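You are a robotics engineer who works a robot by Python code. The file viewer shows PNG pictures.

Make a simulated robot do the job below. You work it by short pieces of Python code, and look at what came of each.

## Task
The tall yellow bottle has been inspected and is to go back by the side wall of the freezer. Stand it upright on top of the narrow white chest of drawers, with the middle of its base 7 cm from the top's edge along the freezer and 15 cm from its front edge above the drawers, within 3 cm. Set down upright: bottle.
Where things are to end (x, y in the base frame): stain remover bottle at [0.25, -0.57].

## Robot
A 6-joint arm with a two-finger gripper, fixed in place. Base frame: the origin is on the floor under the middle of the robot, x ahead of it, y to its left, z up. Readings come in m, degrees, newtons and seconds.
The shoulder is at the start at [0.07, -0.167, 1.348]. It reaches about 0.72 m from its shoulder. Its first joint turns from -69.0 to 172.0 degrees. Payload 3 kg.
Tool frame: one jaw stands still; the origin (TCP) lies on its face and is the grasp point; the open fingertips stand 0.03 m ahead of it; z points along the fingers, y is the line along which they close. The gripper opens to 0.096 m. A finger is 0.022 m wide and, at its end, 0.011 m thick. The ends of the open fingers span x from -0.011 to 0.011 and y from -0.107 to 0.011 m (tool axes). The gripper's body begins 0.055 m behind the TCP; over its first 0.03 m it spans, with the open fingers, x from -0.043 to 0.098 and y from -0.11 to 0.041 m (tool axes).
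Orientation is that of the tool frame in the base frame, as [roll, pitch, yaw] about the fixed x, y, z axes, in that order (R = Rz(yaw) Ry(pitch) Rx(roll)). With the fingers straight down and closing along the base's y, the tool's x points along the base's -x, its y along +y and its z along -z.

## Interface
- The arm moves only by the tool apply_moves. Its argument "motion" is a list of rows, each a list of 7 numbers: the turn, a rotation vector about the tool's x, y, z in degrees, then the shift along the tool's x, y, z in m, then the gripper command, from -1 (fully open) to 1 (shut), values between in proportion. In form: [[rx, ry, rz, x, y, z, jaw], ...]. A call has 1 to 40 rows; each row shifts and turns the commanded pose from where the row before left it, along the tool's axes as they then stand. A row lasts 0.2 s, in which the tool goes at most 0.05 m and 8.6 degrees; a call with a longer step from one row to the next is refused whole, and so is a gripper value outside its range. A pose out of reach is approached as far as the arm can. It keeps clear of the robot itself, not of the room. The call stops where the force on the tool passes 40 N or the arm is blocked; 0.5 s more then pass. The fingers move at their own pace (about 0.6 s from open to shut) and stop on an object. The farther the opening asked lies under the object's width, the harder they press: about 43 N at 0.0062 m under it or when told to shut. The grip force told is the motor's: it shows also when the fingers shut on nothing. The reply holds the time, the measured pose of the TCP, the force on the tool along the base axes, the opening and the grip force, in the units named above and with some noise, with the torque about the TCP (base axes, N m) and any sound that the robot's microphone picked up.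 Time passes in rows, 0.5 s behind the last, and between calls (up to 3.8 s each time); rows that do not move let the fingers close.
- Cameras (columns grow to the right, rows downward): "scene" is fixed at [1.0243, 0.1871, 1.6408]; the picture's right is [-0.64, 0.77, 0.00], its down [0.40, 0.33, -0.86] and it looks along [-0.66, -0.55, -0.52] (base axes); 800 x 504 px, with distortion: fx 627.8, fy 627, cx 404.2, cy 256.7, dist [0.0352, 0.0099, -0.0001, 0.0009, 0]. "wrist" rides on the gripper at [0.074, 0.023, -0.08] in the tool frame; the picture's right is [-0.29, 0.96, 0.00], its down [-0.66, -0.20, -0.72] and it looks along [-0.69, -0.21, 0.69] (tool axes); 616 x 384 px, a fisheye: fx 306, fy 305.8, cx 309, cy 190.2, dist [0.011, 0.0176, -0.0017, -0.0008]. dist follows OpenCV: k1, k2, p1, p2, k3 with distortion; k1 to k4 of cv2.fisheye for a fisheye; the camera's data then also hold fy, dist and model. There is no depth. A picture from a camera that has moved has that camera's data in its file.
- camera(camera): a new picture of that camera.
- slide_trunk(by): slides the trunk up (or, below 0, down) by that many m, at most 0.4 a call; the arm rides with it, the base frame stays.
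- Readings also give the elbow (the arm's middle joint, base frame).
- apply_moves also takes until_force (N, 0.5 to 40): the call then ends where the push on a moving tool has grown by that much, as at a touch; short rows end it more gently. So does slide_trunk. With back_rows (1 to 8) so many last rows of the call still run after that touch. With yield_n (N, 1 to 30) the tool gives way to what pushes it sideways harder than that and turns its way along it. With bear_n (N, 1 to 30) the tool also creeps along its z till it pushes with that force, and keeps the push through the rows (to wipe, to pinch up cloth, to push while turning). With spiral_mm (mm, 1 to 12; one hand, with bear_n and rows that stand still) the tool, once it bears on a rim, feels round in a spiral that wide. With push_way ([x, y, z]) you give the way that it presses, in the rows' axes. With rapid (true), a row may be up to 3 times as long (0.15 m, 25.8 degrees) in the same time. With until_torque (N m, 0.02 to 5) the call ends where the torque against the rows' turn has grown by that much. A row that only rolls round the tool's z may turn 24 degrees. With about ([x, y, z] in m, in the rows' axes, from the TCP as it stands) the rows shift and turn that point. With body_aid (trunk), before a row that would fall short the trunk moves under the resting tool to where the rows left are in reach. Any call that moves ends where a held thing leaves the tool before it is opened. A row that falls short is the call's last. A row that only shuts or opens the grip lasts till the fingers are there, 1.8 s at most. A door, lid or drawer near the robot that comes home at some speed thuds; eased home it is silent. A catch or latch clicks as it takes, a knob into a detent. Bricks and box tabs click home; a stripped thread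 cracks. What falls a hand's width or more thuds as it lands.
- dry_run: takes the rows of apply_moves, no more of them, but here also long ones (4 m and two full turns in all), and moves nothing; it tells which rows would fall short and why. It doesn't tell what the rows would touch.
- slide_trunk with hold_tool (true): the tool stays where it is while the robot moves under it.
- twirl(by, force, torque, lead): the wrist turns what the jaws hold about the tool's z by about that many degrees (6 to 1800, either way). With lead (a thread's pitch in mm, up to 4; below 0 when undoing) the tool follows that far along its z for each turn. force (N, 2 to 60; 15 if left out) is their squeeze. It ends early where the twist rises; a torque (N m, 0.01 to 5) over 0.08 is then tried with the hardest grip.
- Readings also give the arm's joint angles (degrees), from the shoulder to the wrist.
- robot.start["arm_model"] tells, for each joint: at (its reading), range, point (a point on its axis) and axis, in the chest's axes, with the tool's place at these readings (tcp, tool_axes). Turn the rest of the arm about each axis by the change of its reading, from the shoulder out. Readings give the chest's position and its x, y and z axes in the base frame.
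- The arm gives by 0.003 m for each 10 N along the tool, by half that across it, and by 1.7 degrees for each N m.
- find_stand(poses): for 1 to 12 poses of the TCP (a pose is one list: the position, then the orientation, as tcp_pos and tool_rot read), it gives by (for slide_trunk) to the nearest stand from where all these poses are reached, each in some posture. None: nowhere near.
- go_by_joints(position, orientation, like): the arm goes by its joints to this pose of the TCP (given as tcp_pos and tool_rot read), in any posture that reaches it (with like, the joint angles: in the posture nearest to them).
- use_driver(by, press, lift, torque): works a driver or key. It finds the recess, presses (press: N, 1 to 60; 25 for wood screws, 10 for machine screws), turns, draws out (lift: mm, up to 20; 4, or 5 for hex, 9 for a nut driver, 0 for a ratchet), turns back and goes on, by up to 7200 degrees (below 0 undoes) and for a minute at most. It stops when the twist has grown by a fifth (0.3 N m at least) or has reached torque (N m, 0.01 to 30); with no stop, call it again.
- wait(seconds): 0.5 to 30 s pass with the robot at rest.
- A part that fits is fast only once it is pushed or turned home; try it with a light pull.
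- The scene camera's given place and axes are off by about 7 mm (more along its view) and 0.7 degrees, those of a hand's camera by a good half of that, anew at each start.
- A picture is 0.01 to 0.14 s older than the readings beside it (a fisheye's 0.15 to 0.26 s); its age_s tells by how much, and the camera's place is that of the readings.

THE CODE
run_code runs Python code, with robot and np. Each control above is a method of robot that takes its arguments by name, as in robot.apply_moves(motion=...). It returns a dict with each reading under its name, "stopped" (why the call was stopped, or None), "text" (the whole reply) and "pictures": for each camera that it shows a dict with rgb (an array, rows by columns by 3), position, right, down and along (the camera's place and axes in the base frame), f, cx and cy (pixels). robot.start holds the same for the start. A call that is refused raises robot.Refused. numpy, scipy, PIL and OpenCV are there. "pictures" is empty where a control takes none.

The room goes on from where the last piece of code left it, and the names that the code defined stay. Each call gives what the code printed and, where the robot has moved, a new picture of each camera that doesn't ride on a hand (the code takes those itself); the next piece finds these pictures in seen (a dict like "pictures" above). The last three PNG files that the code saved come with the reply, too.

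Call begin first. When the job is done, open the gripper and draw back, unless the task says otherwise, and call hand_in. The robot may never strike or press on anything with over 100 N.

Request:
begin()

```text
The code runs in /workdir/runs/start0.
clock: 0.0
tcp_pos: [0.3234, -0.2863, 1.3599]
tool_rot: [179.8, 0.0, -179.9]
contact_force: [0.5, 0.1, -1.1]
ft_torque: [-0.01, 0.04, -0.03]
finger_gap: 0.0961
gripper_force: 0.1
joint angles: [8.5, 132.3, 0.0, 102.6, -47.1, 89.9, -170.7]
elbow: [0.0692, -0.3611, 1.5254]
trunk travel left (down, up): [-0.926, 0.014]
chest position: [0.0003, -0.0032, 1.3524]
chest axes: [[1.0, 0.0002, -0.0001], [-0.0002, 1.0, 0.0024], [0.0001, -0.0024, 1.0]]
at 0 s; pictures: scene
```

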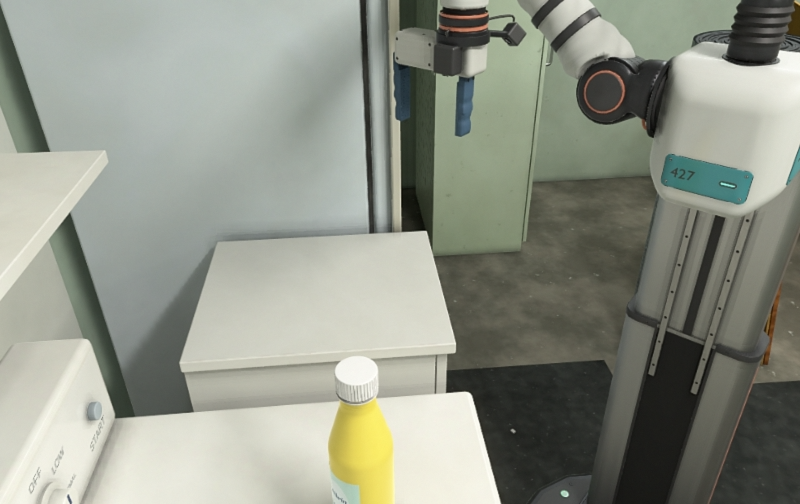

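```python
from PIL import Image
import cv2
s=robot.start
for k,v in s.items():
    if k!='pictures': print(k,v)
for k,v in s['pictures'].items():
    print(k,{a:b for a,b in v.items() if a!='rgb'})
r=robot.camera(camera='wrist')
print(r['text'])
p=r['pictures']['wrist']
print({a:b for a,b in p.items() if a!='rgb'})
Image.fromarray(p['rgb']).resize((1232,768),Image.LANCZOS).save('w0.png')
Image.fromarray(s['pictures']['scene']['rgb']).resize((1600,1008),Image.LANCZOS).save('s0.png')
W0=p;S0=s['pictures']['scene']
```

```text
stopped None
text clock: 0.0
tcp_pos: [0.3234, -0.2863, 1.3599]
tool_rot: [179.8, 0.0, -179.9]
contact_force: [0.5, 0.1, -1.1]
ft_torque: [-0.01, 0.04, -0.03]
finger_gap: 0.0961
gripper_force: 0.1
joint angles: [8.5, 132.3, 0.0, 102.6, -47.1, 89.9, -170.7]
elbow: [0.0692, -0.3611, 1.5254]
trunk travel left (down, up): [-0.926, 0.014]
chest position: [0.0003, -0.0032, 1.3524]
chest axes: [[1.0, 0.0002, -0.0001], [-0.0002, 1.0, 0.0024], [0.0001, -0.0024, 1.0]]
clock 0.0
tcp_pos [0.3234, -0.2863, 1.3599]
tool_rot [179.8, 0.0, -179.9]
contact_force [0.5, 0.1, -1.1]
ft_torque [-0.01, 0.04, -0.03]
finger_gap 0.0961
gripper_force 0.1
joint angles [8.5, 132.3, 0.0, 102.6, -47.1, 89.9, -170.7]
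elbow [0.0692, -0.3611, 1.5254]
trunk travel left (down, up) [-0.926, 0.014]
chest position [0.0003, -0.0032, 1.3524]
chest axes [[1.0, 0.0002, -0.0001], [-0.0002, 1.0, 0.0024], [0.0001, -0.0024, 1.0]]
arm_model {'at': [8.46, 132.29, 0.0, 102.63, -47.1, 89.88, -170.74], 'range': [[-66.0, 170.0], [-23.0, 147.0], [0.0, 0.0], [2.0, 144.0], [-164.0, 164.0], [-115.0, 115.0], [-172.0, 172.0]], 'point': [[0.0699, -0.0994, -0.0048], [0.0699, -0.1637, -0.0046], [0.0621, -0.2218, 0.0479], [0.0712, -0.3575, 0.1746], [0.157, -0.3638, 0.1933], [0.3233, -0.2788, 0.1927], [0.3233, -0.279, 0.1377]], 'axis': [[0.0, -1.0, 0.0024], [-0.9891, -0.0004, -0.1473], [0.0, 0.0, 0.0], [-0.1089, 0.6747, 0.73], [0.9868, 0.1617, -0.0022], [-0.1617, 0.9868, -0.0036], [0.0005, -0.0036, -1.0]], 'slides': [False, False, False, False, False, False, False], 'tcp': [0.3234, -0.2795, 0.0027], 'tool_axes': [[-1.0, -0.0009, -0.0005], [-0.0009, 1.0, -0.0036], [0.0005, -0.0036, -1.0]]}
scene {'position': array([1.0243, 0.1871, 1.6408]), 'right': array([-0.6402,  0.7682,  0.    ]), 'down': array([ 0.3969,  0.3308, -0.8562]), 'along': array([-0.6577, -0.5481, -0.5167]), 'f': 627.8, 'cx': 404.2, 'cy': 256.7, 'fy': 627.0, 'dist': array([ 0.0352,  0.0099, -0.0001,  0.0009,  0.    ]), 'model': 'radial', 'age_s': 0.141}
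wrist {'position': array([ 0.2473, -0.2645,  1.439 ]), 'right': array([0.2931, 0.9561, 0.0029]), 'down': array([ 0.6594, -0.2043,  0.7234]), 'along': array([ 0.6923, -0.2101, -0.6904]), 'f': 306.0, 'cx': 309.0, 'cy': 190.2, 'fy': 305.8, 'dist': array([ 0.011 ,  0.0176, -0.0017, -0.0008]), 'model': 'fisheye', 'age_s': 0.203}
taken
{'position': array([ 0.2473, -0.2645,  1.439 ]), 'right': array([0.2931, 0.9561, 0.0029]), 'down': array([ 0.6594, -0.2043,  0.7234]), 'along': array([ 0.6923, -0.2101, -0.6904]), 'f': 306.0, 'cx': 309.0, 'cy': 190.2, 'fy': 305.8, 'dist': array([ 0.011 ,  0.0176, -0.0017, -0.0008]), 'model': 'fisheye', 'age_s': 0.203}
at 0 s; pictures: w0.png, s0.png
```

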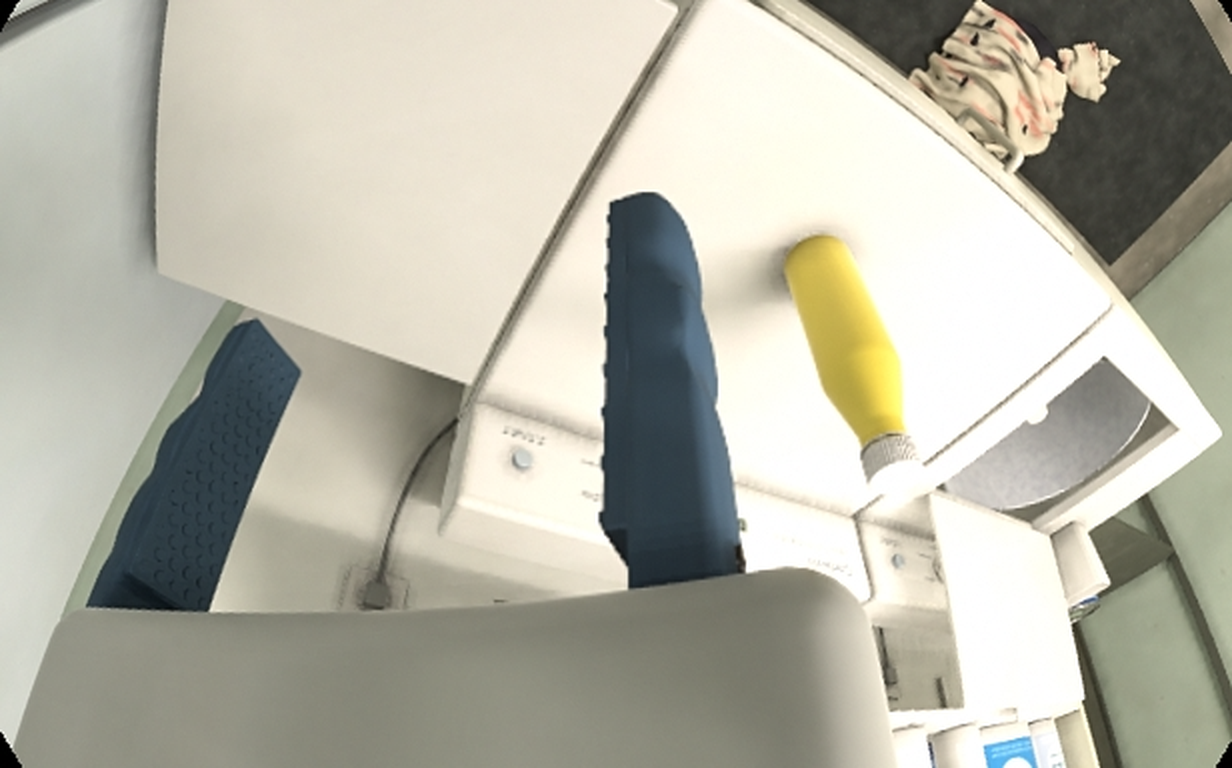

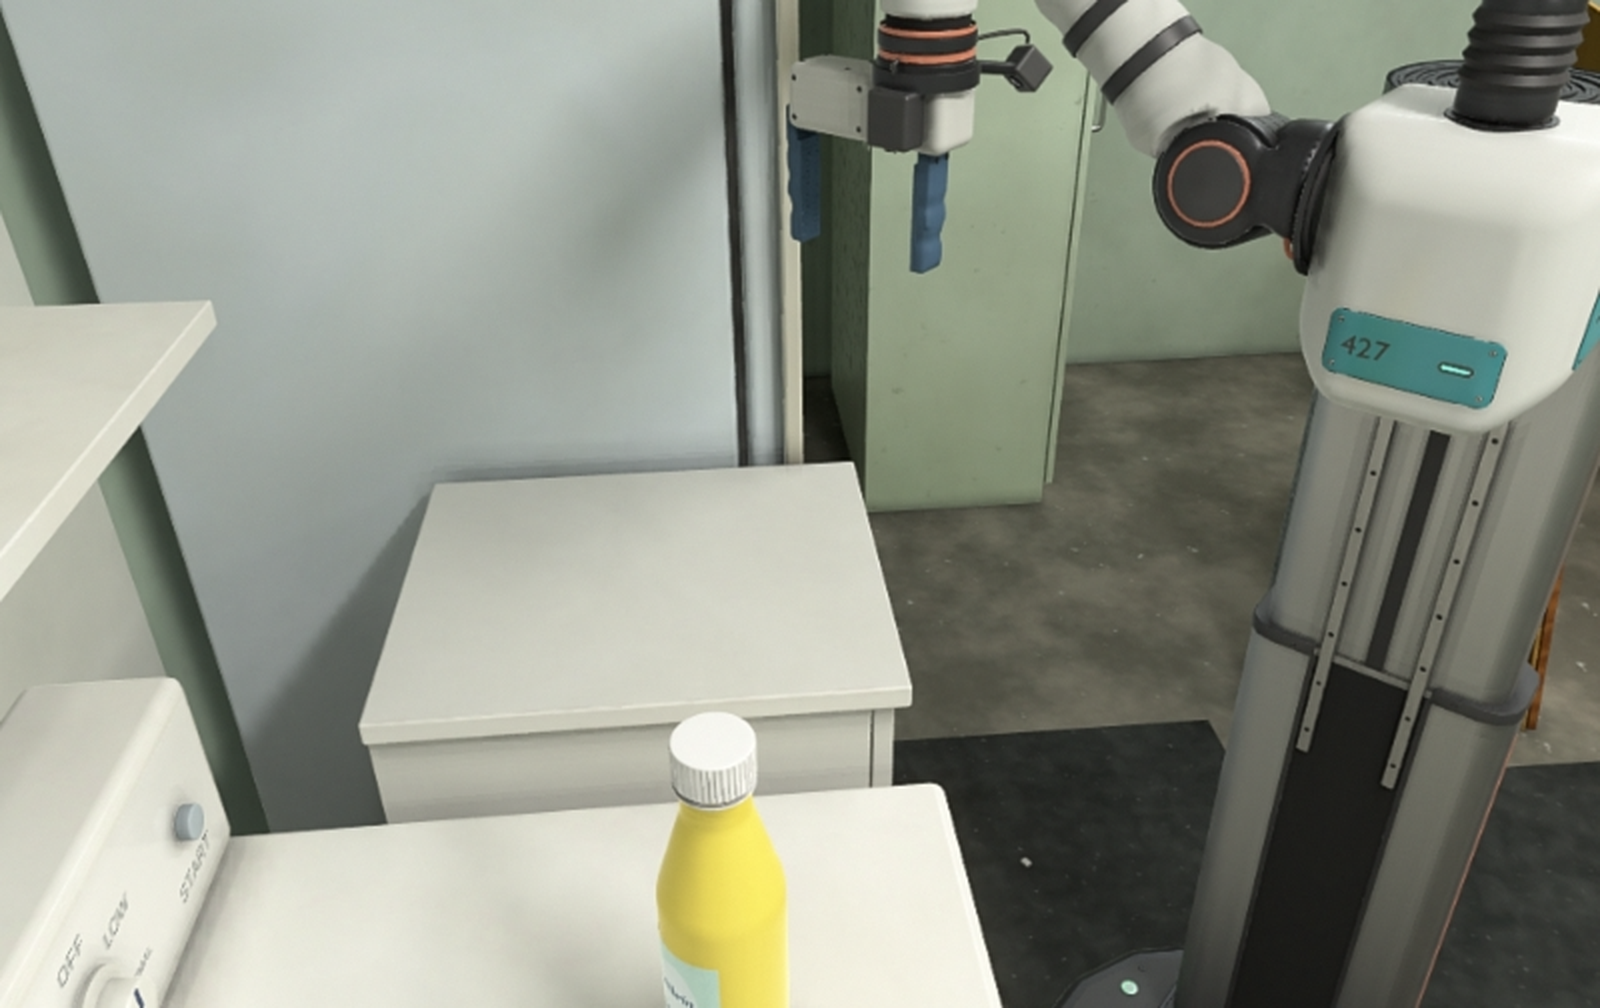

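```python
from scipy.spatial.transform import Rotation as Rot
np.set_printoptions(precision=4,suppress=True)
def K(p): return np.array([[p['f'],0,p['cx']],[0,p['fy'],p['cy']],[0,0,1.]])
def RC(p): return np.array([p['right'],p['down'],p['along']]).T
def ray(p,u,v):
    pt=np.array([[[u,v]]],float)
    if p['model']=='fisheye':
        x=(u-p['cx'])/p['f'];y=(v-p['cy'])/p['fy'];td=np.hypot(x,y);t=td;k=p['dist']
        for _ in range(30): t=td/(1+k[0]*t**2+k[1]*t**4+k[2]*t**6+k[3]*t**8)
        d=np.array([np.sin(t)*x/max(td,1e-9),np.sin(t)*y/max(td,1e-9),np.cos(t)])
    else:
        n=cv2.undistortPoints(pt,K(p),np.array(p['dist'])).ravel(); d=np.array([n[0],n[1],1])
    d=RC(p)@d
    return np.array(p['position']),d/np.linalg.norm(d)
def proj(p,P):
    c=RC(p).T@(np.array(P)-p['position'])
    if p['model']=='fisheye':
        r=np.hypot(c[0],c[1]);t=np.arctan2(r,c[2]);k=p['dist']
        td=t*(1+k[0]*t**2+k[1]*t**4+k[2]*t**6+k[3]*t**8)
        return np.array([p['cx']+p['f']*td*c[0]/r,p['cy']+p['fy']*td*c[1]/r])
    return cv2.projectPoints(c[None],np.zeros(3),np.zeros(3),K(p),np.array(p['dist']))[0].ravel()
def tri(*rs):
    A=np.zeros((3,3));b=np.zeros(3)
    for o,d in rs:
        M=np.eye(3)-np.outer(d,d);A+=M;b+=M@o
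    P=np.linalg.solve(A,b)
    return P,[round(float(np.linalg.norm(np.cross(P-o,d))),4) for o,d in rs]
def onz(p,u,v,z):
    o,d=ray(p,u,v);return o+d*(z-o[2])/d[2]
def h(x): return (x+.5)/2-.5
print('back freezer',tri(ray(S0,h(435),h(485)),ray(W0,h(158),h(272))))
print('back near',tri(ray(S0,h(360),h(727)),ray(W0,h(468),h(386))))
print('front near',tri(ray(S0,h(911),h(688)),ray(W0,h(678),h(10))))
print('cap',tri(ray(S0,h(713),h(738)),ray(W0,h(897),h(483))))
print('start btn',tri(ray(S0,h(190),h(822)),ray(W0,h(521),h(460))))
for z in (0.8,0.85,0.9,0.95):
    print(z,[onz(S0,h(a),h(b),z) for a,b in [(435,485),(360,727),(911,688),(853,463)]])
```

```text
back freezer (array([ 0.3964, -0.8403,  0.9821]), [0.0062, 0.0062])
back near (array([ 0.6646, -0.5681,  0.9842]), [0.0032, 0.0032])
front near (array([ 0.3522, -0.2564,  0.9911]), [0.0067, 0.0067])
cap (array([ 0.6669, -0.1707,  1.1967]), [0.0048, 0.0048])
start btn (array([ 0.8014, -0.563 ,  0.9907]), [0.0037, 0.0037])
0.8 [array([ 0.218, -1.139,  0.8  ]), array([ 0.5632, -0.786 ,  0.8   ]), array([ 0.1581, -0.3949,  0.8   ]), array([-0.1904, -0.7455,  0.8   ])]
0.85 [array([ 0.2659, -1.0601,  0.85  ]), array([ 0.5906, -0.7281,  0.85  ]), array([ 0.2096, -0.3603,  0.85  ]), array([-0.1182, -0.69  ,  0.85  ])]
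0.9 [array([ 0.3139, -0.9813,  0.9   ]), array([ 0.618 , -0.6702,  0.9   ]), array([ 0.2611, -0.3257,  0.9   ]), array([-0.0459, -0.6345,  0.9   ])]
0.95 [array([ 0.3618, -0.9024,  0.95  ]), array([ 0.6455, -0.6124,  0.95  ]), array([ 0.3126, -0.291 ,  0.95  ]), array([ 0.0263, -0.5791,  0.95  ])]
at 0 s; pictures: none, as the robot has not moved
```

```python
last=dict(robot.start)
def Rof(rot): return Rot.from_euler('xyz',rot,degrees=True).as_matrix()
def eul(R): return Rot.from_matrix(R).as_euler('xyz',degrees=True)
def side(yaw,down=0.):
    a=np.radians(yaw);d=np.radians(down)
    z=np.array([np.cos(a)*np.cos(d),np.sin(a)*np.cos(d),-np.sin(d)])
    y=np.array([np.sin(a),-np.cos(a),0]);x=np.cross(y,z)
    return np.array([x,y,z]).T
def rows_to(P0,R0,P1,R1,jaw,step=0.03,ang=6.):
    P0=np.array(P0,float);P1=np.array(P1,float)
    rv=Rot.from_matrix(R0.T@R1).as_rotvec()
    n=max(1,int(np.ceil(max(np.linalg.norm(P1-P0)/step,np.degrees(np.linalg.norm(rv))/ang))))
    out=[];R=R0.copy()
    for i in range(n):
        out.append([float(x) for x in [*np.degrees(rv/n),*(R.T@((P1-P0)/n)),jaw]])
        R=R@Rot.from_rotvec(rv/n).as_matrix()
    return out
def upd(r,show=True):
    global last
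    last=r
    if show: print(r['text'])
    return r
def cur(): return np.array(last['tcp_pos']),Rof(last['tool_rot'])
def go(P,R,jaw,step=0.03,ang=6.,show=True,**kw):
    P0,R0=cur()
    if R is None: R=R0
    return upd(robot.apply_moves(motion=rows_to(P0,R0,P,R,jaw,step,ang),**kw),show)
def snap(name,cam='wrist',sc=2):
    p=robot.camera(camera=cam)['pictures'][cam]
    im=Image.fromarray(p['rgb']); im.resize((im.width*sc,im.height*sc),Image.LANCZOS).save(name+'.png')
    return p
def pose(P,R): return [float(x) for x in [*P,*eul(R)]]
B=np.array([0.667,-0.171]);T=np.array([0.25,-0.57])
for dn in (0,15,30):
  for y1,y2 in ((0,-65),(0,-50),(-10,-75)):
    R1=side(y1,dn);R2=side(y2,dn)
    g=np.array([*B,1.05])+R1[:,1]*0.037; t=np.array([*T,1.13])+R2[:,1]*0.037
    ps=[pose(g-R1[:,2]*0.12,R1),pose(g,R1),pose(g+[0,0,0.15],R1),pose(t+[0,0,0.07],R2),pose(t,R2),pose(t-R2[:,2]*0.10,R2)]
    print(dn,y1,y2,robot.find_stand(poses=ps)['text'])
```

```text
code3:39: UserWarning: Gimbal lock detected. Setting third angle to zero since it is not possible to uniquely determine all angles.
  ps=[pose(g-R1[:,2]*0.12,R1),pose(g,R1),pose(g+[0,0,0.15],R1),pose(t+[0,0,0.07],R2),pose(t,R2),pose(t-R2[:,2]*0.10,R2)]
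0 0 -65 by: None
0 0 -50 by: None
0 -10 -75 by: None
15 0 -65 by: None
15 0 -50 by: None
15 -10 -75 by: None
30 0 -65 by: None
30 0 -50 by: None
30 -10 -75 by: None
at 0 s; pictures: scene
```

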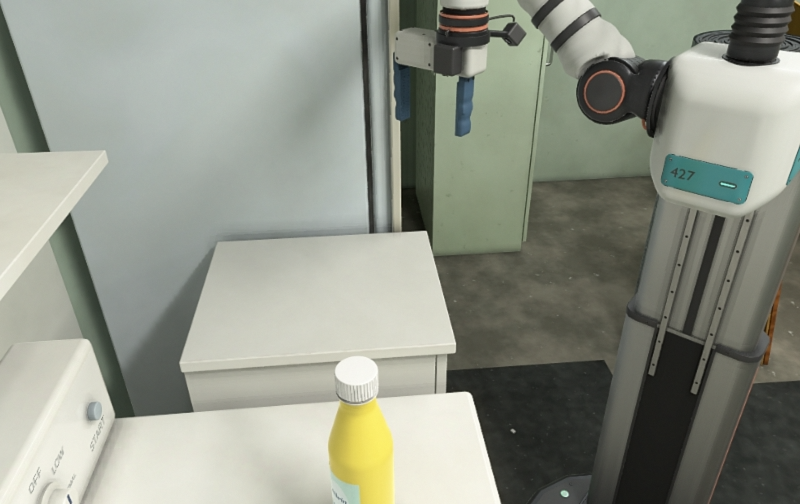

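```python
import warnings; warnings.filterwarnings('ignore')
from scipy.optimize import least_squares
AM=robot.start['arm_model']
q0=np.array(AM['at']);PT=np.array(AM['point']);AX=np.array(AM['axis']);RG=np.array(AM['range'])
CA=np.array(robot.start['chest axes']).T; CP=np.array(robot.start['chest position'])
def fk(q,cz=CP[2]):
    R=np.eye(3);t=np.zeros(3);pts=[]
    for i in range(7):
        pts.append(R@PT[i]+t)
        if i==2: continue
        Ri=Rot.from_rotvec(AX[i]/np.linalg.norm(AX[i])*np.radians(q[i]-q0[i])).as_matrix()
        t=t+R@(PT[i]-Ri@PT[i]);R=R@Ri
    c=np.array([CP[0],CP[1],cz])
    return CA@(R@np.array(AM['tcp'])+t)+c, CA@R@np.array(AM['tool_axes']).T, np.array([CA@p+c for p in pts])
print(fk(q0))
idx=[0,1,3,4,5,6]
def ik(P,R,cz,seed):
    def f(x):
        q=np.zeros(7);q[idx]=x;p,r,_=fk(q,cz)
        return np.r_[(p-P)*5,Rot.from_matrix(R.T@r).as_rotvec()]
    s=least_squares(f,np.clip(np.array(seed,float)[idx],RG[idx,0]+.01,RG[idx,1]-.01),bounds=(RG[idx,0],RG[idx,1]),x_scale=50,max_nfev=60)
    q=np.zeros(7);q[idx]=s.x
    return q,np.linalg.norm(s.fun)
rng=np.random.default_rng(0)
def allik(P,R,cz,n=10):
    sols=[]
    for _ in range(n):
        q,e=ik(P,R,cz,rng.uniform(RG[:,0],RG[:,1]))
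        if e<2e-3 and not any(np.abs(q-s).max()<2 for s in sols): sols.append(q)
    return sols
R1=side(0,15);R2=side(-60,15)
g=np.array([*B,1.05])+R1[:,1]*0.037; t=np.array([*T,1.13])+R2[:,1]*0.037
for nm,P,R in [('pre',g-R1[:,2]*.12,R1),('g',g,R1),('up',g+[0,0,.15],R1),('t',t,R2),('back',t-R2[:,2]*.1,R2)]:
    print(nm,P,robot.find_stand(poses=[pose(P,R)])['text'])
    for cz in (1.35,1.2,1.05):
        print('   ',cz,[(q.round(0).tolist(),fk(q,cz)[2][3].round(2).tolist()) for q in allik(P,R,cz,6)])
```

```text
(array([ 0.3238, -0.2826,  1.3544]), array([[-1.    , -0.0011,  0.0004],
       [-0.0011,  1.    , -0.0012],
       [-0.0004, -0.0012, -1.    ]]), array([[ 0.0702, -0.1026,  1.3474],
       [ 0.0702, -0.1669,  1.3474],
       [ 0.0624, -0.2251,  1.3998],
       [ 0.0716, -0.3611,  1.5261],
       [ 0.1574, -0.3674,  1.5448],
       [ 0.3237, -0.2824,  1.5444],
       [ 0.3237, -0.2825,  1.4894]]))
pre [ 0.5511 -0.208   1.0811] by: 0.0
    1.35 []
    1.2 [([18.0, 35.0, 0.0, 117.0, -158.0, 57.0, 18.0], [0.16, -0.32, 1.0]), ([-42.0, 145.0, 0.0, 118.0, -19.0, -52.0, -20.0], [0.24, -0.32, 1.34])]
    1.05 [([47.0, 33.0, 0.0, 114.0, -152.0, 83.0, 13.0], [0.25, -0.31, 0.91]), ([-15.0, 145.0, 0.0, 121.0, 1.0, -31.0, -36.0], [0.15, -0.32, 1.25])]
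g [ 0.667 -0.208  1.05 ] by: -0.2
    1.35 [([29.0, 8.0, 0.0, 48.0, -108.0, 6.0, -66.0], [0.22, -0.2, 1.13])]
    1.2 [([35.0, 17.0, 0.0, 81.0, -160.0, 41.0, -4.0], [0.24, -0.24, 1.01])]
    1.05 [([54.0, 18.0, 0.0, 84.0, -161.0, 63.0, -2.0], [0.29, -0.25, 0.92])]
up [ 0.667 -0.208  1.2  ] by: 0.0
    1.35 [([35.0, 17.0, 0.0, 81.0, -160.0, 41.0, -4.0], [0.24, -0.24, 1.16])]
    1.2 [([54.0, 18.0, 0.0, 84.0, -161.0, 63.0, -2.0], [0.29, -0.25, 1.07])]
    1.05 []
t [ 0.218  -0.5885  1.13  ] by: -0.5
    1.35 []
    1.2 []
    1.05 []
back [ 0.1697 -0.5048  1.1559] by: -0.5
    1.35 []
    1.2 []
    1.05 []
at 0 s; pictures: scene
```

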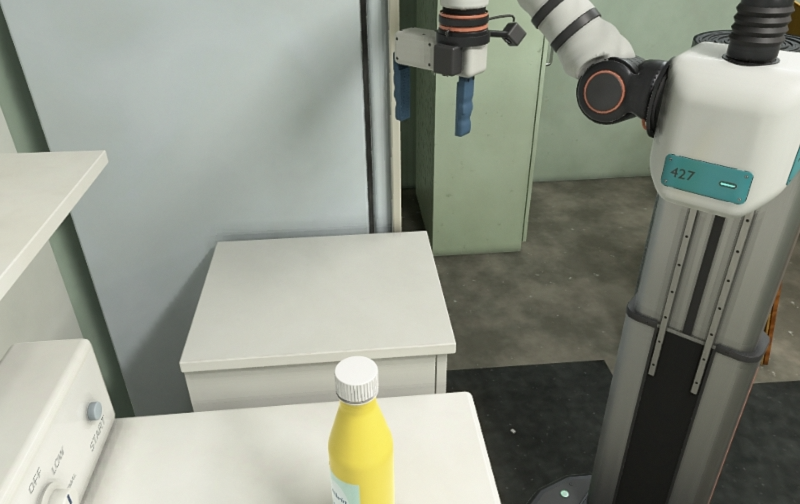

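```python
import time
AXn=AX/np.maximum(np.linalg.norm(AX,axis=1,keepdims=True),1e-9)
def skew(a): return np.array([[0,-a[2],a[1]],[a[2],0,-a[0]],[-a[1],a[0],0]])
KS=[skew(a) for a in AXn];KK=[k@k for k in KS];I3=np.eye(3)
TCP0=np.array(AM['tcp']);TA=np.array(AM['tool_axes']).T
def fkb(Q):
    n=len(Q);R=np.tile(I3,(n,1,1));t=np.zeros((n,3));pts=[];axs=[]
    for i in idx:
        pts.append(R@PT[i]+t);axs.append(R@AXn[i])
        a=np.radians(Q[:,i]-q0[i])[:,None,None]
        Ri=I3+np.sin(a)*KS[i]+(1-np.cos(a))*KK[i]
        t=t+np.einsum('nij,nj->ni',R,PT[i]-Ri@PT[i]);R=R@Ri
    return R@TCP0+t,R@TA,np.stack(pts,1),np.stack(axs,1)
def ikb(P,R,cz,Q=None,n=24,it=40):
    Pc=CA.T@(np.array(P)-[CP[0],CP[1],cz]);Rc=CA.T@R
    if Q is None: Q=rng.uniform(RG[:,0],RG[:,1],(n,7))
    Q=np.array(Q,float).reshape(-1,7)
    for _ in range(it):
        p,r,pts,axs=fkb(Q)
        e=np.c_[(Pc-p)*4,Rot.from_matrix(Rc@r.transpose(0,2,1)).as_rotvec()]
        J=np.concatenate([np.cross(axs,p[:,None]-pts)*4,axs],2).transpose(0,2,1)
        dq=np.linalg.solve(J.transpose(0,2,1)@J+1e-3*np.eye(6),(J.transpose(0,2,1)@e[...,None]))[...,0]
        dq*=np.minimum(1,0.6/np.maximum(np.abs(dq).max(1,keepdims=True),1e-9))
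        Q[:,idx]+=np.degrees(dq);Q=np.clip(Q,RG[:,0],RG[:,1])
    ok=np.linalg.norm(e,axis=1)<3e-3
    sols=[]
    for q in Q[ok]:
        if not any(np.abs(q-s).max()<2 for s in sols): sols.append(q)
    return sols
def marg(q): return np.min(np.minimum(q-RG[:,0],RG[:,1]-q)[idx])
t0=time.time()
for dn in (0,15,30,45,60):
  for yw in (-120,-100,-80,-60,-40,-20):
    R2=side(yw,dn);t=np.array([*T,1.14])+R2[:,1]*0.037
    for cz in (1.36,1.2,1.05):
        ss=ikb(t,R2,cz,n=16,it=30)
        if ss: print(dn,yw,cz,[(q[idx].round(0).astype(int).tolist(),fk(q,cz)[2][3].round(2).tolist()) for q in ss])
print(time.time()-t0)
```

```text
0 -120 1.36 [([-64, 112, 108, 54, -114, -8], [0.17, -0.41, 1.37])]
60 -40 1.05 [([58, 104, 59, -115, 113, -10], [0.03, -0.42, 1.1])]
60 -20 1.05 [([42, 110, 44, -93, 106, -32], [0.03, -0.41, 1.13])]
4.330479383468628
at 0 s; pictures: none, as the robot has not moved
```

```python
P,R=cur()
Rz=lambda a: Rot.from_euler('z',a,degrees=True).as_matrix()
Rd=np.diag([-1.,1,-1])
go(P,Rz(-50)@Rd,-1); W1=snap('w1')
go(P,Rz(-105)@Rd,-1); W2=snap('w2')
```

```text
clock: 3.0
tcp_pos: [0.3231, -0.2845, 1.3593]
tool_rot: [179.9, 0.1, 130.0]
contact_force: [0.4, 1.1, -0.9]
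ft_torque: [-0.01, 0.04, 0.01]
finger_gap: 0.0961
gripper_force: 0.1
joint angles: [8.4, 132.4, 0.0, 103.1, -47.0, 89.4, -120.5]
elbow: [0.0692, -0.3611, 1.5254]
joints allow a turn about the tool's z of: [290.0, -50.0]
trunk travel left (down, up): [-0.926, 0.014]
chest position: [0.0003, -0.003, 1.3524]
chest axes: [[1.0, 0.0, -0.0001], [0.0, 1.0, 0.0022], [0.0001, -0.0022, 1.0]]
clock: 5.4
tcp_pos: [0.3236, -0.2861, 1.3602]
tool_rot: [-179.6, 0.2, 74.7]
contact_force: [0.0, 0.2, -1.3]
ft_torque: [-0.02, 0.0, -0.01]
finger_gap: 0.0961
gripper_force: 0.1
joint angles: [8.1, 132.7, 0.0, 102.4, -46.9, 90.0, -65.7]
elbow: [0.0706, -0.3618, 1.5308]
joints allow a turn about the tool's z of: [230.0, -100.0]
trunk travel left (down, up): [-0.926, 0.014]
chest position: [0.0002, -0.0031, 1.3524]
chest axes: [[1.0, 0.0, 0.0], [0.0, 1.0, 0.0023], [0.0, -0.0023, 1.0]]
at 5 s; pictures: scene, w1.png, w2.png
```

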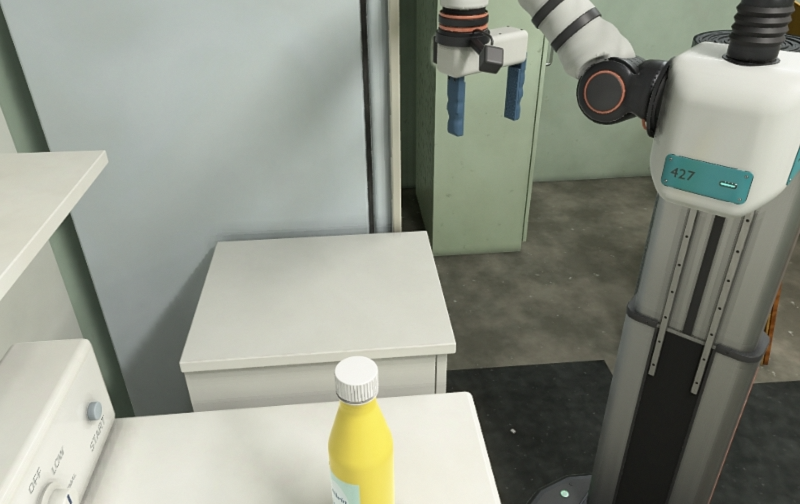

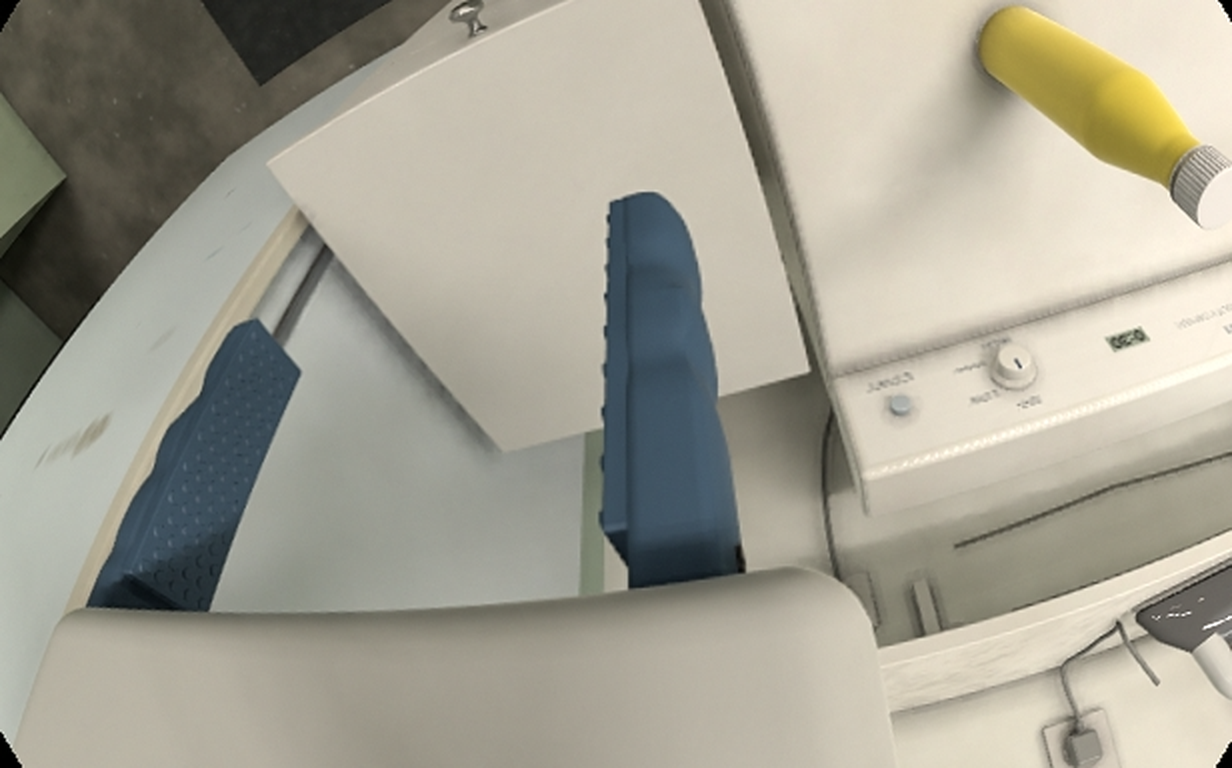

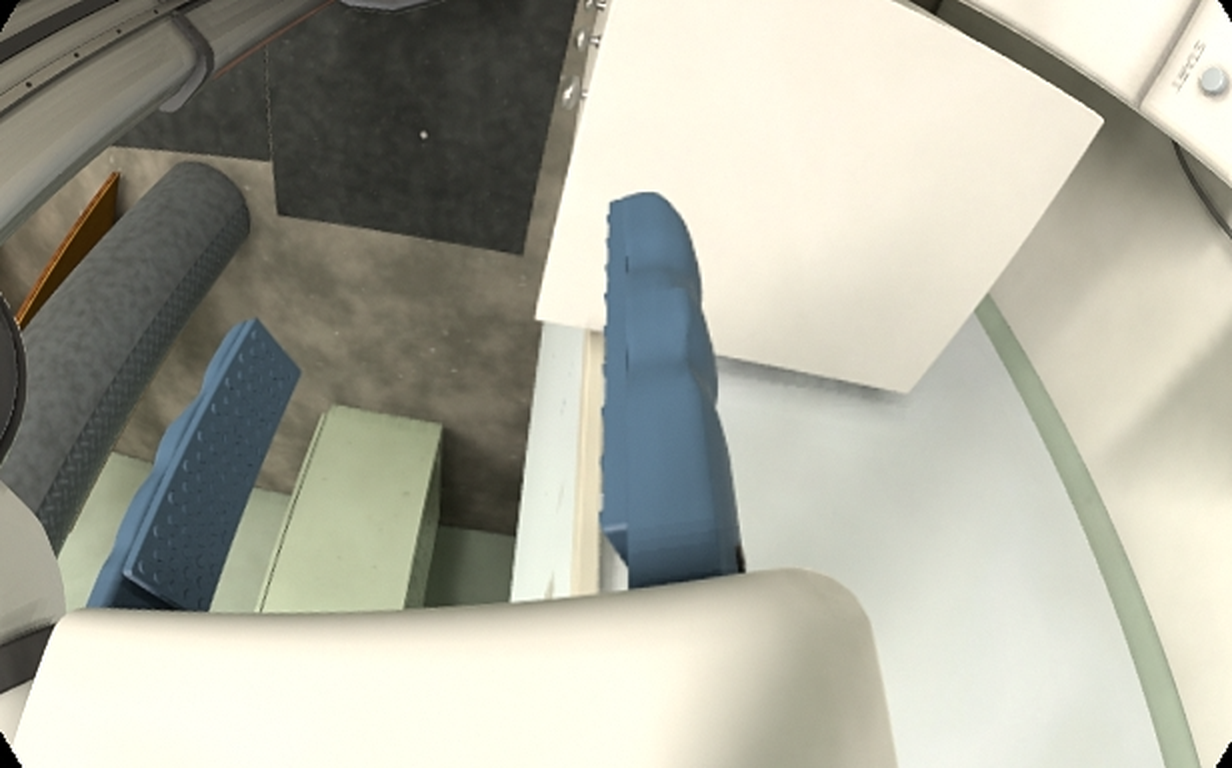

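```python
P1=np.array([0.45,-0.30,1.30])
print(robot.dry_run(motion=rows_to(*cur(),P1,Rz(-90)@Rd,-1))['text'])
go(P1,Rz(-90)@Rd,-1); upd(robot.wait(seconds=0.6),False); W3=snap('w3')
P2=np.array([0.36,-0.12,1.33])
go(P2,Rz(-20)@Rd,-1); upd(robot.wait(seconds=0.6),False); W4=snap('w4')
```

```text
every row is in reach
clock: 6.9
tcp_pos: [0.4494, -0.2993, 1.3001]
tool_rot: [179.6, -0.1, 90.2]
contact_force: [-0.3, -0.5, -0.9]
ft_torque: [-0.02, 0.0, -0.02]
finger_gap: 0.0961
gripper_force: 0.1
joint angles: [-24.9, 146.4, 0.0, 79.5, -31.5, 73.6, -96.2]
elbow: [0.1868, -0.3137, 1.5349]
joints allow a turn about the tool's z of: [260.0, -70.0]
trunk travel left (down, up): [-0.926, 0.014]
chest position: [0.0003, -0.0032, 1.3524]
chest axes: [[1.0, 0.0, 0.0], [0.0, 1.0, 0.0024], [0.0, -0.0024, 1.0]]
clock: 8.2
tcp_pos: [0.4446, -0.2936, 1.3001]
tool_rot: [179.6, 0.0, 93.4]
contact_force: [-0.8, -0.5, 0.2]
ft_torque: [-0.02, 0.0, 0.01]
finger_gap: 0.0961
gripper_force: 0.0
joint angles: [-23.7, 146.8, 0.0, 81.3, -31.6, 73.2, -98.1]
elbow: [0.1836, -0.3093, 1.5366]
out of reach, approached as far as the arm can: row 1 (row 1: joint 2 at its end (1 is at the shoulder); short by 0.009 m and 3.0 degrees)
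joints allow a turn about the tool's z of: [270.0, -70.0]
trunk travel left (down, up): [-0.926, 0.014]
chest position: [-0.0005, -0.0024, 1.3521]
chest axes: [[1.0, 0.0, -0.0005], [0.0, 1.0, 0.002], [0.0005, -0.002, 1.0]]
at 9 s; pictures: scene, w3.png, w4.png
```

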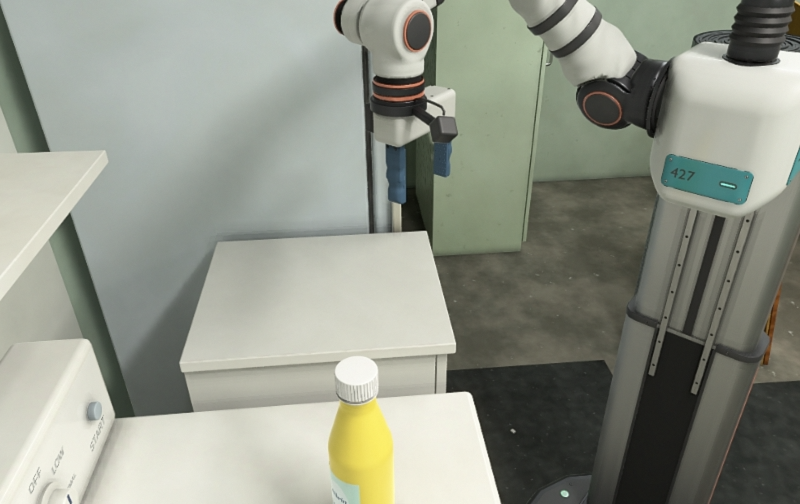

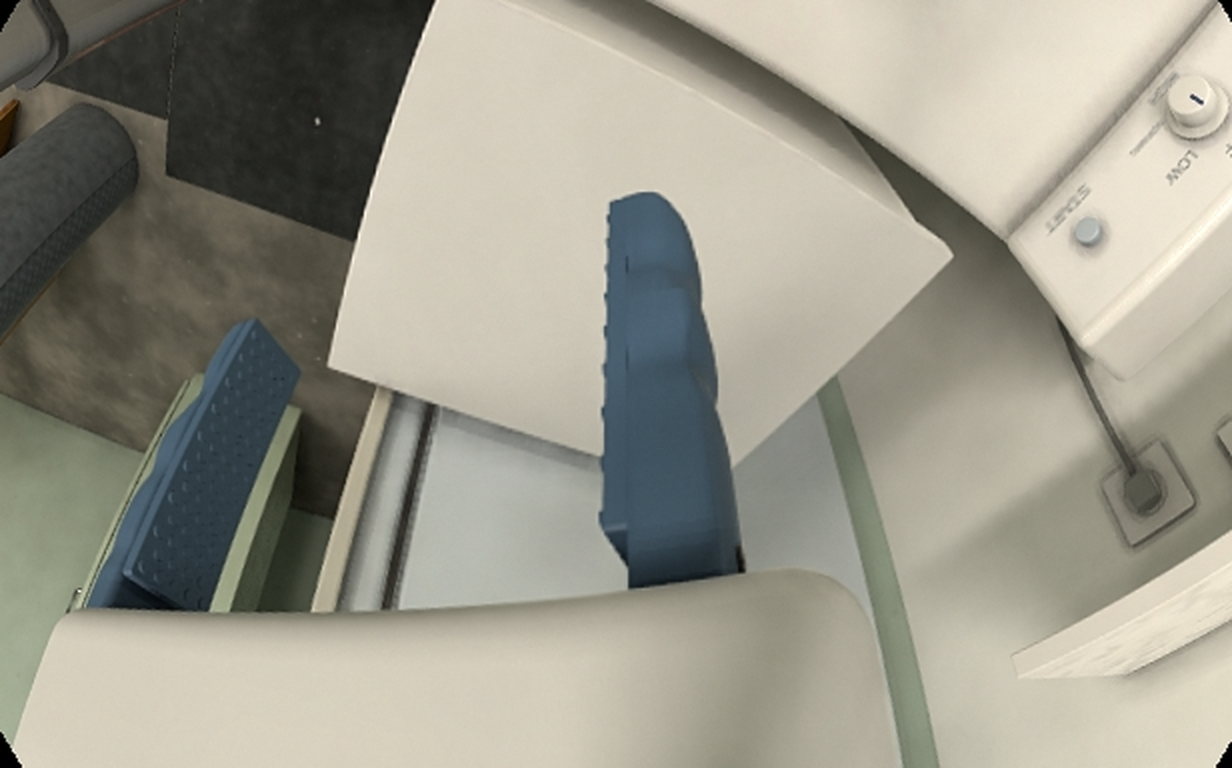

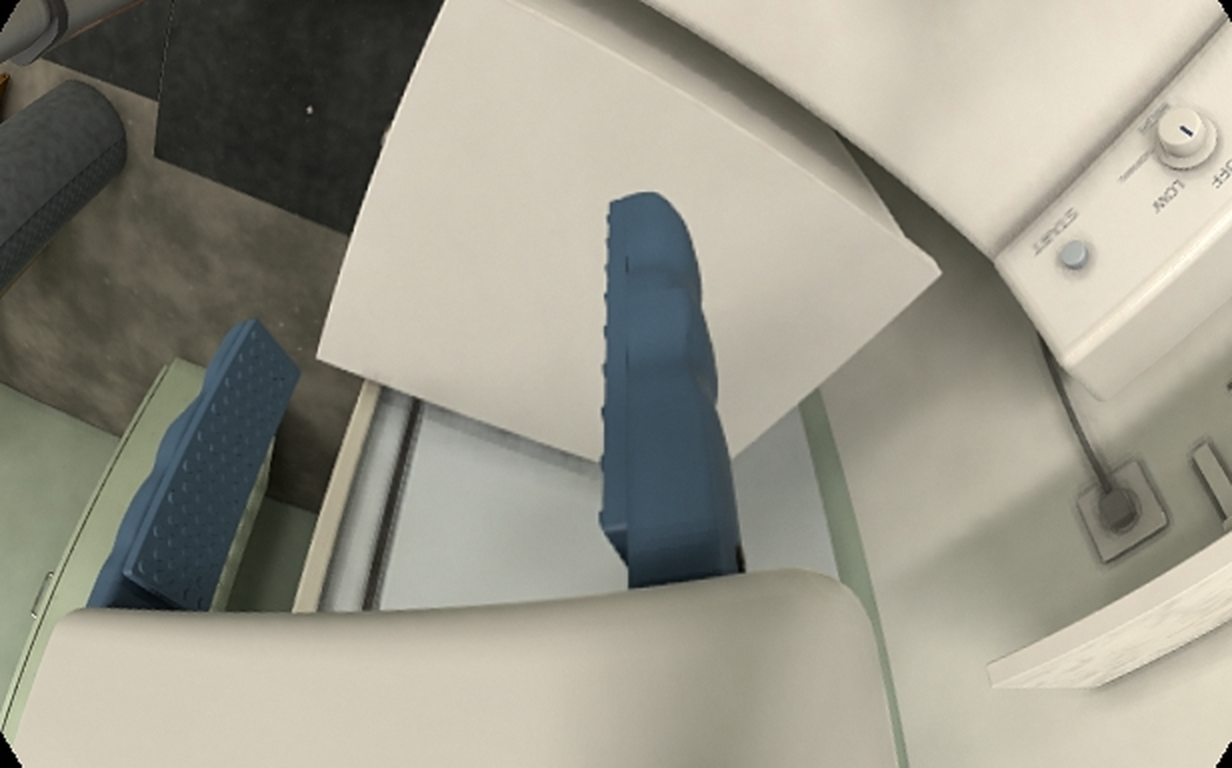

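```python
views=dict(S0=S0,W0=W0,W1=W1,W2=W2,W3=W3,W4=W4)
obs=dict(
FF=dict(S0=(853,463),W1=(267,164),W2=(536,318),W3=(328,365),W4=(316,357)),
BF=dict(S0=(435,485),W0=(158,272),W1=(503,452),W2=(908,393)),
BN=dict(S0=(360,727),W0=(468,386),W1=(811,372),W2=(1104,121),W3=(953,256),W4=(942,273)),
FN=dict(S0=(911,688),W0=(678,10)),
ST=dict(S0=(190,822),W0=(521,460),W1=(901,405),W2=(1214,81),W3=(1089,233),W4=(1075,255)),
SP=dict(S0=(1025,861),W2=(423,134),W3=(317,121),W4=(309,110)),
MC=dict(S0=(1208,720),W1=(261,86),W2=(278,213),W3=(166,174),W4=(155,156)),
SHt=dict(S0=(211,301),W3=(1019,678),W4=(991,686)),
SHb=dict(S0=(216,322),W3=(1011,657),W4=(986,665)),
)
def adj(p,x):
    q=dict(p);R=RC(p);q['position']=p['position']+R@x[:3];R=R@Rot.from_rotvec(x[3:]).as_matrix()
    q['right'],q['down'],q['along']=R.T;return q
def BA():
    global CAL,PTS,VC
    names=list(obs);wn=[k for k in views if k[0]=='W']
    X0=np.array([tri(*[ray(views[v],h(a),h(b)) for v,(a,b) in obs[n].items()])[0] for n in names])
    def cams(x):
        d={k:adj(views[k],x[:6]) for k in views if k[0]=='S'}
        for i,k in enumerate(wn): d[k]=adj(views[k],x[6:12]+x[12+6*i:18+6*i])
        return d
    m=12+6*len(wn)
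    def f(x):
        c=cams(x);X=x[m:].reshape(-1,3);r=[]
        for n,P in zip(names,X):
            for v,(a,b) in obs[n].items(): r+=list((proj(c[v],P)-[h(a),h(b)])/0.7)
        r+=list(x[:3]/.006)+list(x[3:6]/np.radians(.6))+list(x[6:9]/.003)+list(x[9:12]/np.radians(.4))
        e=x[12:m].reshape(-1,6);r+=list((e[:,:3]/.001).ravel())+list((e[:,3:]/np.radians(.15)).ravel())
        for n in('SP','MC'): r.append((X[names.index(n)][2]-0.005)/0.006)
        zs=[X[names.index(n)][2] for n in('FF','BF','BN','FN')];r+=list((np.array(zs)-np.mean(zs))/0.0005)
        return np.array(r)
    s=least_squares(f,np.r_[np.zeros(m),X0.ravel()],loss='soft_l1',f_scale=2)
    CAL=s.x[:12];PTS=dict(zip(names,s.x[m:].reshape(-1,3)));VC=cams(s.x)
    print('cost',s.cost,'max',np.abs(s.fun).max());print(CAL[:3],np.degrees(CAL[3:6]),CAL[6:9],np.degrees(CAL[9:12]))
    for n in names: print(n,PTS[n])
BA()
u=PTS['BF']-PTS['FF'];v=PTS['FN']-PTS['FF'];print(np.linalg.norm(u),np.linalg.norm(v),np.linalg.norm(PTS['BN']-PTS['FN']),np.linalg.norm(PTS['BN']-PTS['BF']))
u/=np.linalg.norm(u);v/=np.linalg.norm(v);print(u,v,u@v,'target',PTS['FF']+.15*u+.07*v)
```

```text
cost 565.1316198386631 max 162.1001571507504
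[ 0.0043 -0.0008 -0.0053] [-0.6157  0.1613  0.5439] [-0.0011  0.0028  0.0058] [0.0213 0.0902 0.0046]
FF [ 0.0877 -0.5204  0.9813]
BF [ 0.3984 -0.8313  0.9813]
BN [ 0.6674 -0.5644  0.9814]
FN [ 0.3561 -0.2529  0.9814]
ST [ 0.8042 -0.5609  0.9893]
SP [-0.3782 -0.4917  0.0055]
MC [-0.9087 -0.4097  0.0057]
SHt [ 0.63   -0.7023  1.2915]
SHb [ 0.63  -0.704  1.274]
0.43957387215748944 0.3789125486086827 0.44032762429094957 0.37888570587023795
[ 0.7069 -0.7073 -0.0001] [0.7084 0.7058 0.0001] 0.0015640924365970582 target [ 0.2433 -0.5771  0.9813]
at 9 s; pictures: none, as the robot has not moved
```

```python
def res():
    for n in obs:
        print(n,{v:(proj(VC[v],PTS[n])-[h(a),h(b)]).round(1).tolist() for v,(a,b) in obs[n].items()})
res()
del obs['MC']['W1']
BA();res()
u=PTS['BF']-PTS['FF'];v=PTS['FN']-PTS['FF'];u/=np.linalg.norm(u);v/=np.linalg.norm(v);print(u,v,u@v,'target',PTS['FF']+.15*u+.07*v)
def crop(p,box,name,sc=5):
    Image.fromarray(p['rgb']).crop(box).resize(((box[2]-box[0])*sc,(box[3]-box[1])*sc),Image.BICUBIC).save(name+'.png')
crop(W0,(370,100,490,270),'c0',6);crop(W1,(470,0,616,130),'c1',6);crop(S0,(300,340,420,504),'c2',6)
```

```text
FF {'S0': [0.1, -0.2], 'W1': [0.3, -0.3], 'W2': [-0.1, 0.4], 'W3': [-0.0, 0.2], 'W4': [0.3, -0.2]}
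BF {'S0': [0.3, -0.0], 'W0': [-0.5, -0.2], 'W1': [1.2, 0.6], 'W2': [-0.2, -0.0]}
BN {'S0': [-0.4, -0.1], 'W0': [0.7, -0.4], 'W1': [-0.5, 0.4], 'W2': [-0.4, -0.8], 'W3': [0.3, 0.2], 'W4': [-0.3, 0.1]}
FN {'S0': [0.3, 0.1], 'W0': [-0.2, 0.2]}
ST {'S0': [-0.1, 0.0], 'W0': [0.0, 0.5], 'W1': [0.1, 0.9], 'W2': [-0.1, -0.7], 'W3': [-0.3, -0.1], 'W4': [-0.5, 0.1]}
SP {'S0': [0.9, -0.0], 'W2': [1.0, 0.4], 'W3': [0.1, 0.1], 'W4': [0.3, -0.1]}
MC {'S0': [-1.1, 0.2], 'W1': [-73.0, -113.5], 'W2': [1.2, 0.4], 'W3': [0.1, -0.3], 'W4': [-0.1, -0.3]}
SHt {'S0': [-0.0, -0.1], 'W3': [-0.5, -0.2], 'W4': [0.5, 0.1]}
SHb {'S0': [0.0, 0.2], 'W3': [0.2, -0.1], 'W4': [-0.2, 0.3]}
cost 33.26783057511566 max 6.651655635454681
[ 0.0042 -0.0029 -0.0032] [-0.5373  0.2238  0.4139] [-0.0008  0.0013  0.003 ] [-0.2874  0.0764 -0.0907]
FF [ 0.0891 -0.5182  0.9866]
BF [ 0.3984 -0.8275  0.9865]
BN [ 0.6656 -0.5611  0.9865]
FN [ 0.3549 -0.2524  0.9865]
ST [ 0.8017 -0.5576  0.9937]
SP [-0.386  -0.4947  0.0057]
MC [-0.9251 -0.4112  0.0043]
SHt [ 0.6299 -0.6976  1.2947]
SHb [ 0.6299 -0.6993  1.2773]
FF {'S0': [-0.0, 0.1], 'W1': [-0.2, -0.5], 'W2': [-0.1, 0.4], 'W3': [0.2, 0.1], 'W4': [0.5, -0.2]}
BF {'S0': [0.1, -0.2], 'W0': [-0.5, -0.0], 'W1': [0.8, 0.0], 'W2': [-0.2, -0.1]}
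BN {'S0': [-0.3, -0.3], 'W0': [1.0, -0.5], 'W1': [-0.7, 0.1], 'W2': [-0.1, -0.7], 'W3': [0.3, 0.3], 'W4': [-0.2, 0.3]}
FN {'S0': [0.4, -0.1], 'W0': [-0.2, 0.3]}
ST {'S0': [-0.0, 0.0], 'W0': [0.2, 0.1], 'W1': [-0.3, 0.5], 'W2': [0.3, -0.7], 'W3': [-0.1, -0.1], 'W4': [-0.3, 0.2]}
SP {'S0': [0.4, 0.1], 'W2': [0.7, 0.5], 'W3': [-0.1, 0.0], 'W4': [0.0, -0.2]}
MC {'S0': [-0.5, 0.1], 'W2': [0.5, 0.5], 'W3': [-0.5, -0.4], 'W4': [-0.7, -0.4]}
SHt {'S0': [-0.0, -0.1], 'W3': [-0.5, -0.1], 'W4': [0.5, 0.1]}
SHb {'S0': [0.0, 0.3], 'W3': [0.1, -0.1], 'W4': [-0.1, 0.4]}
[ 0.7071 -0.7071 -0.0002] [ 0.707   0.7072 -0.0003] -0.00022904661723264434 target [ 0.2447 -0.5748  0.9865]
at 9 s; pictures: c0.png, c1.png, c2.png
```

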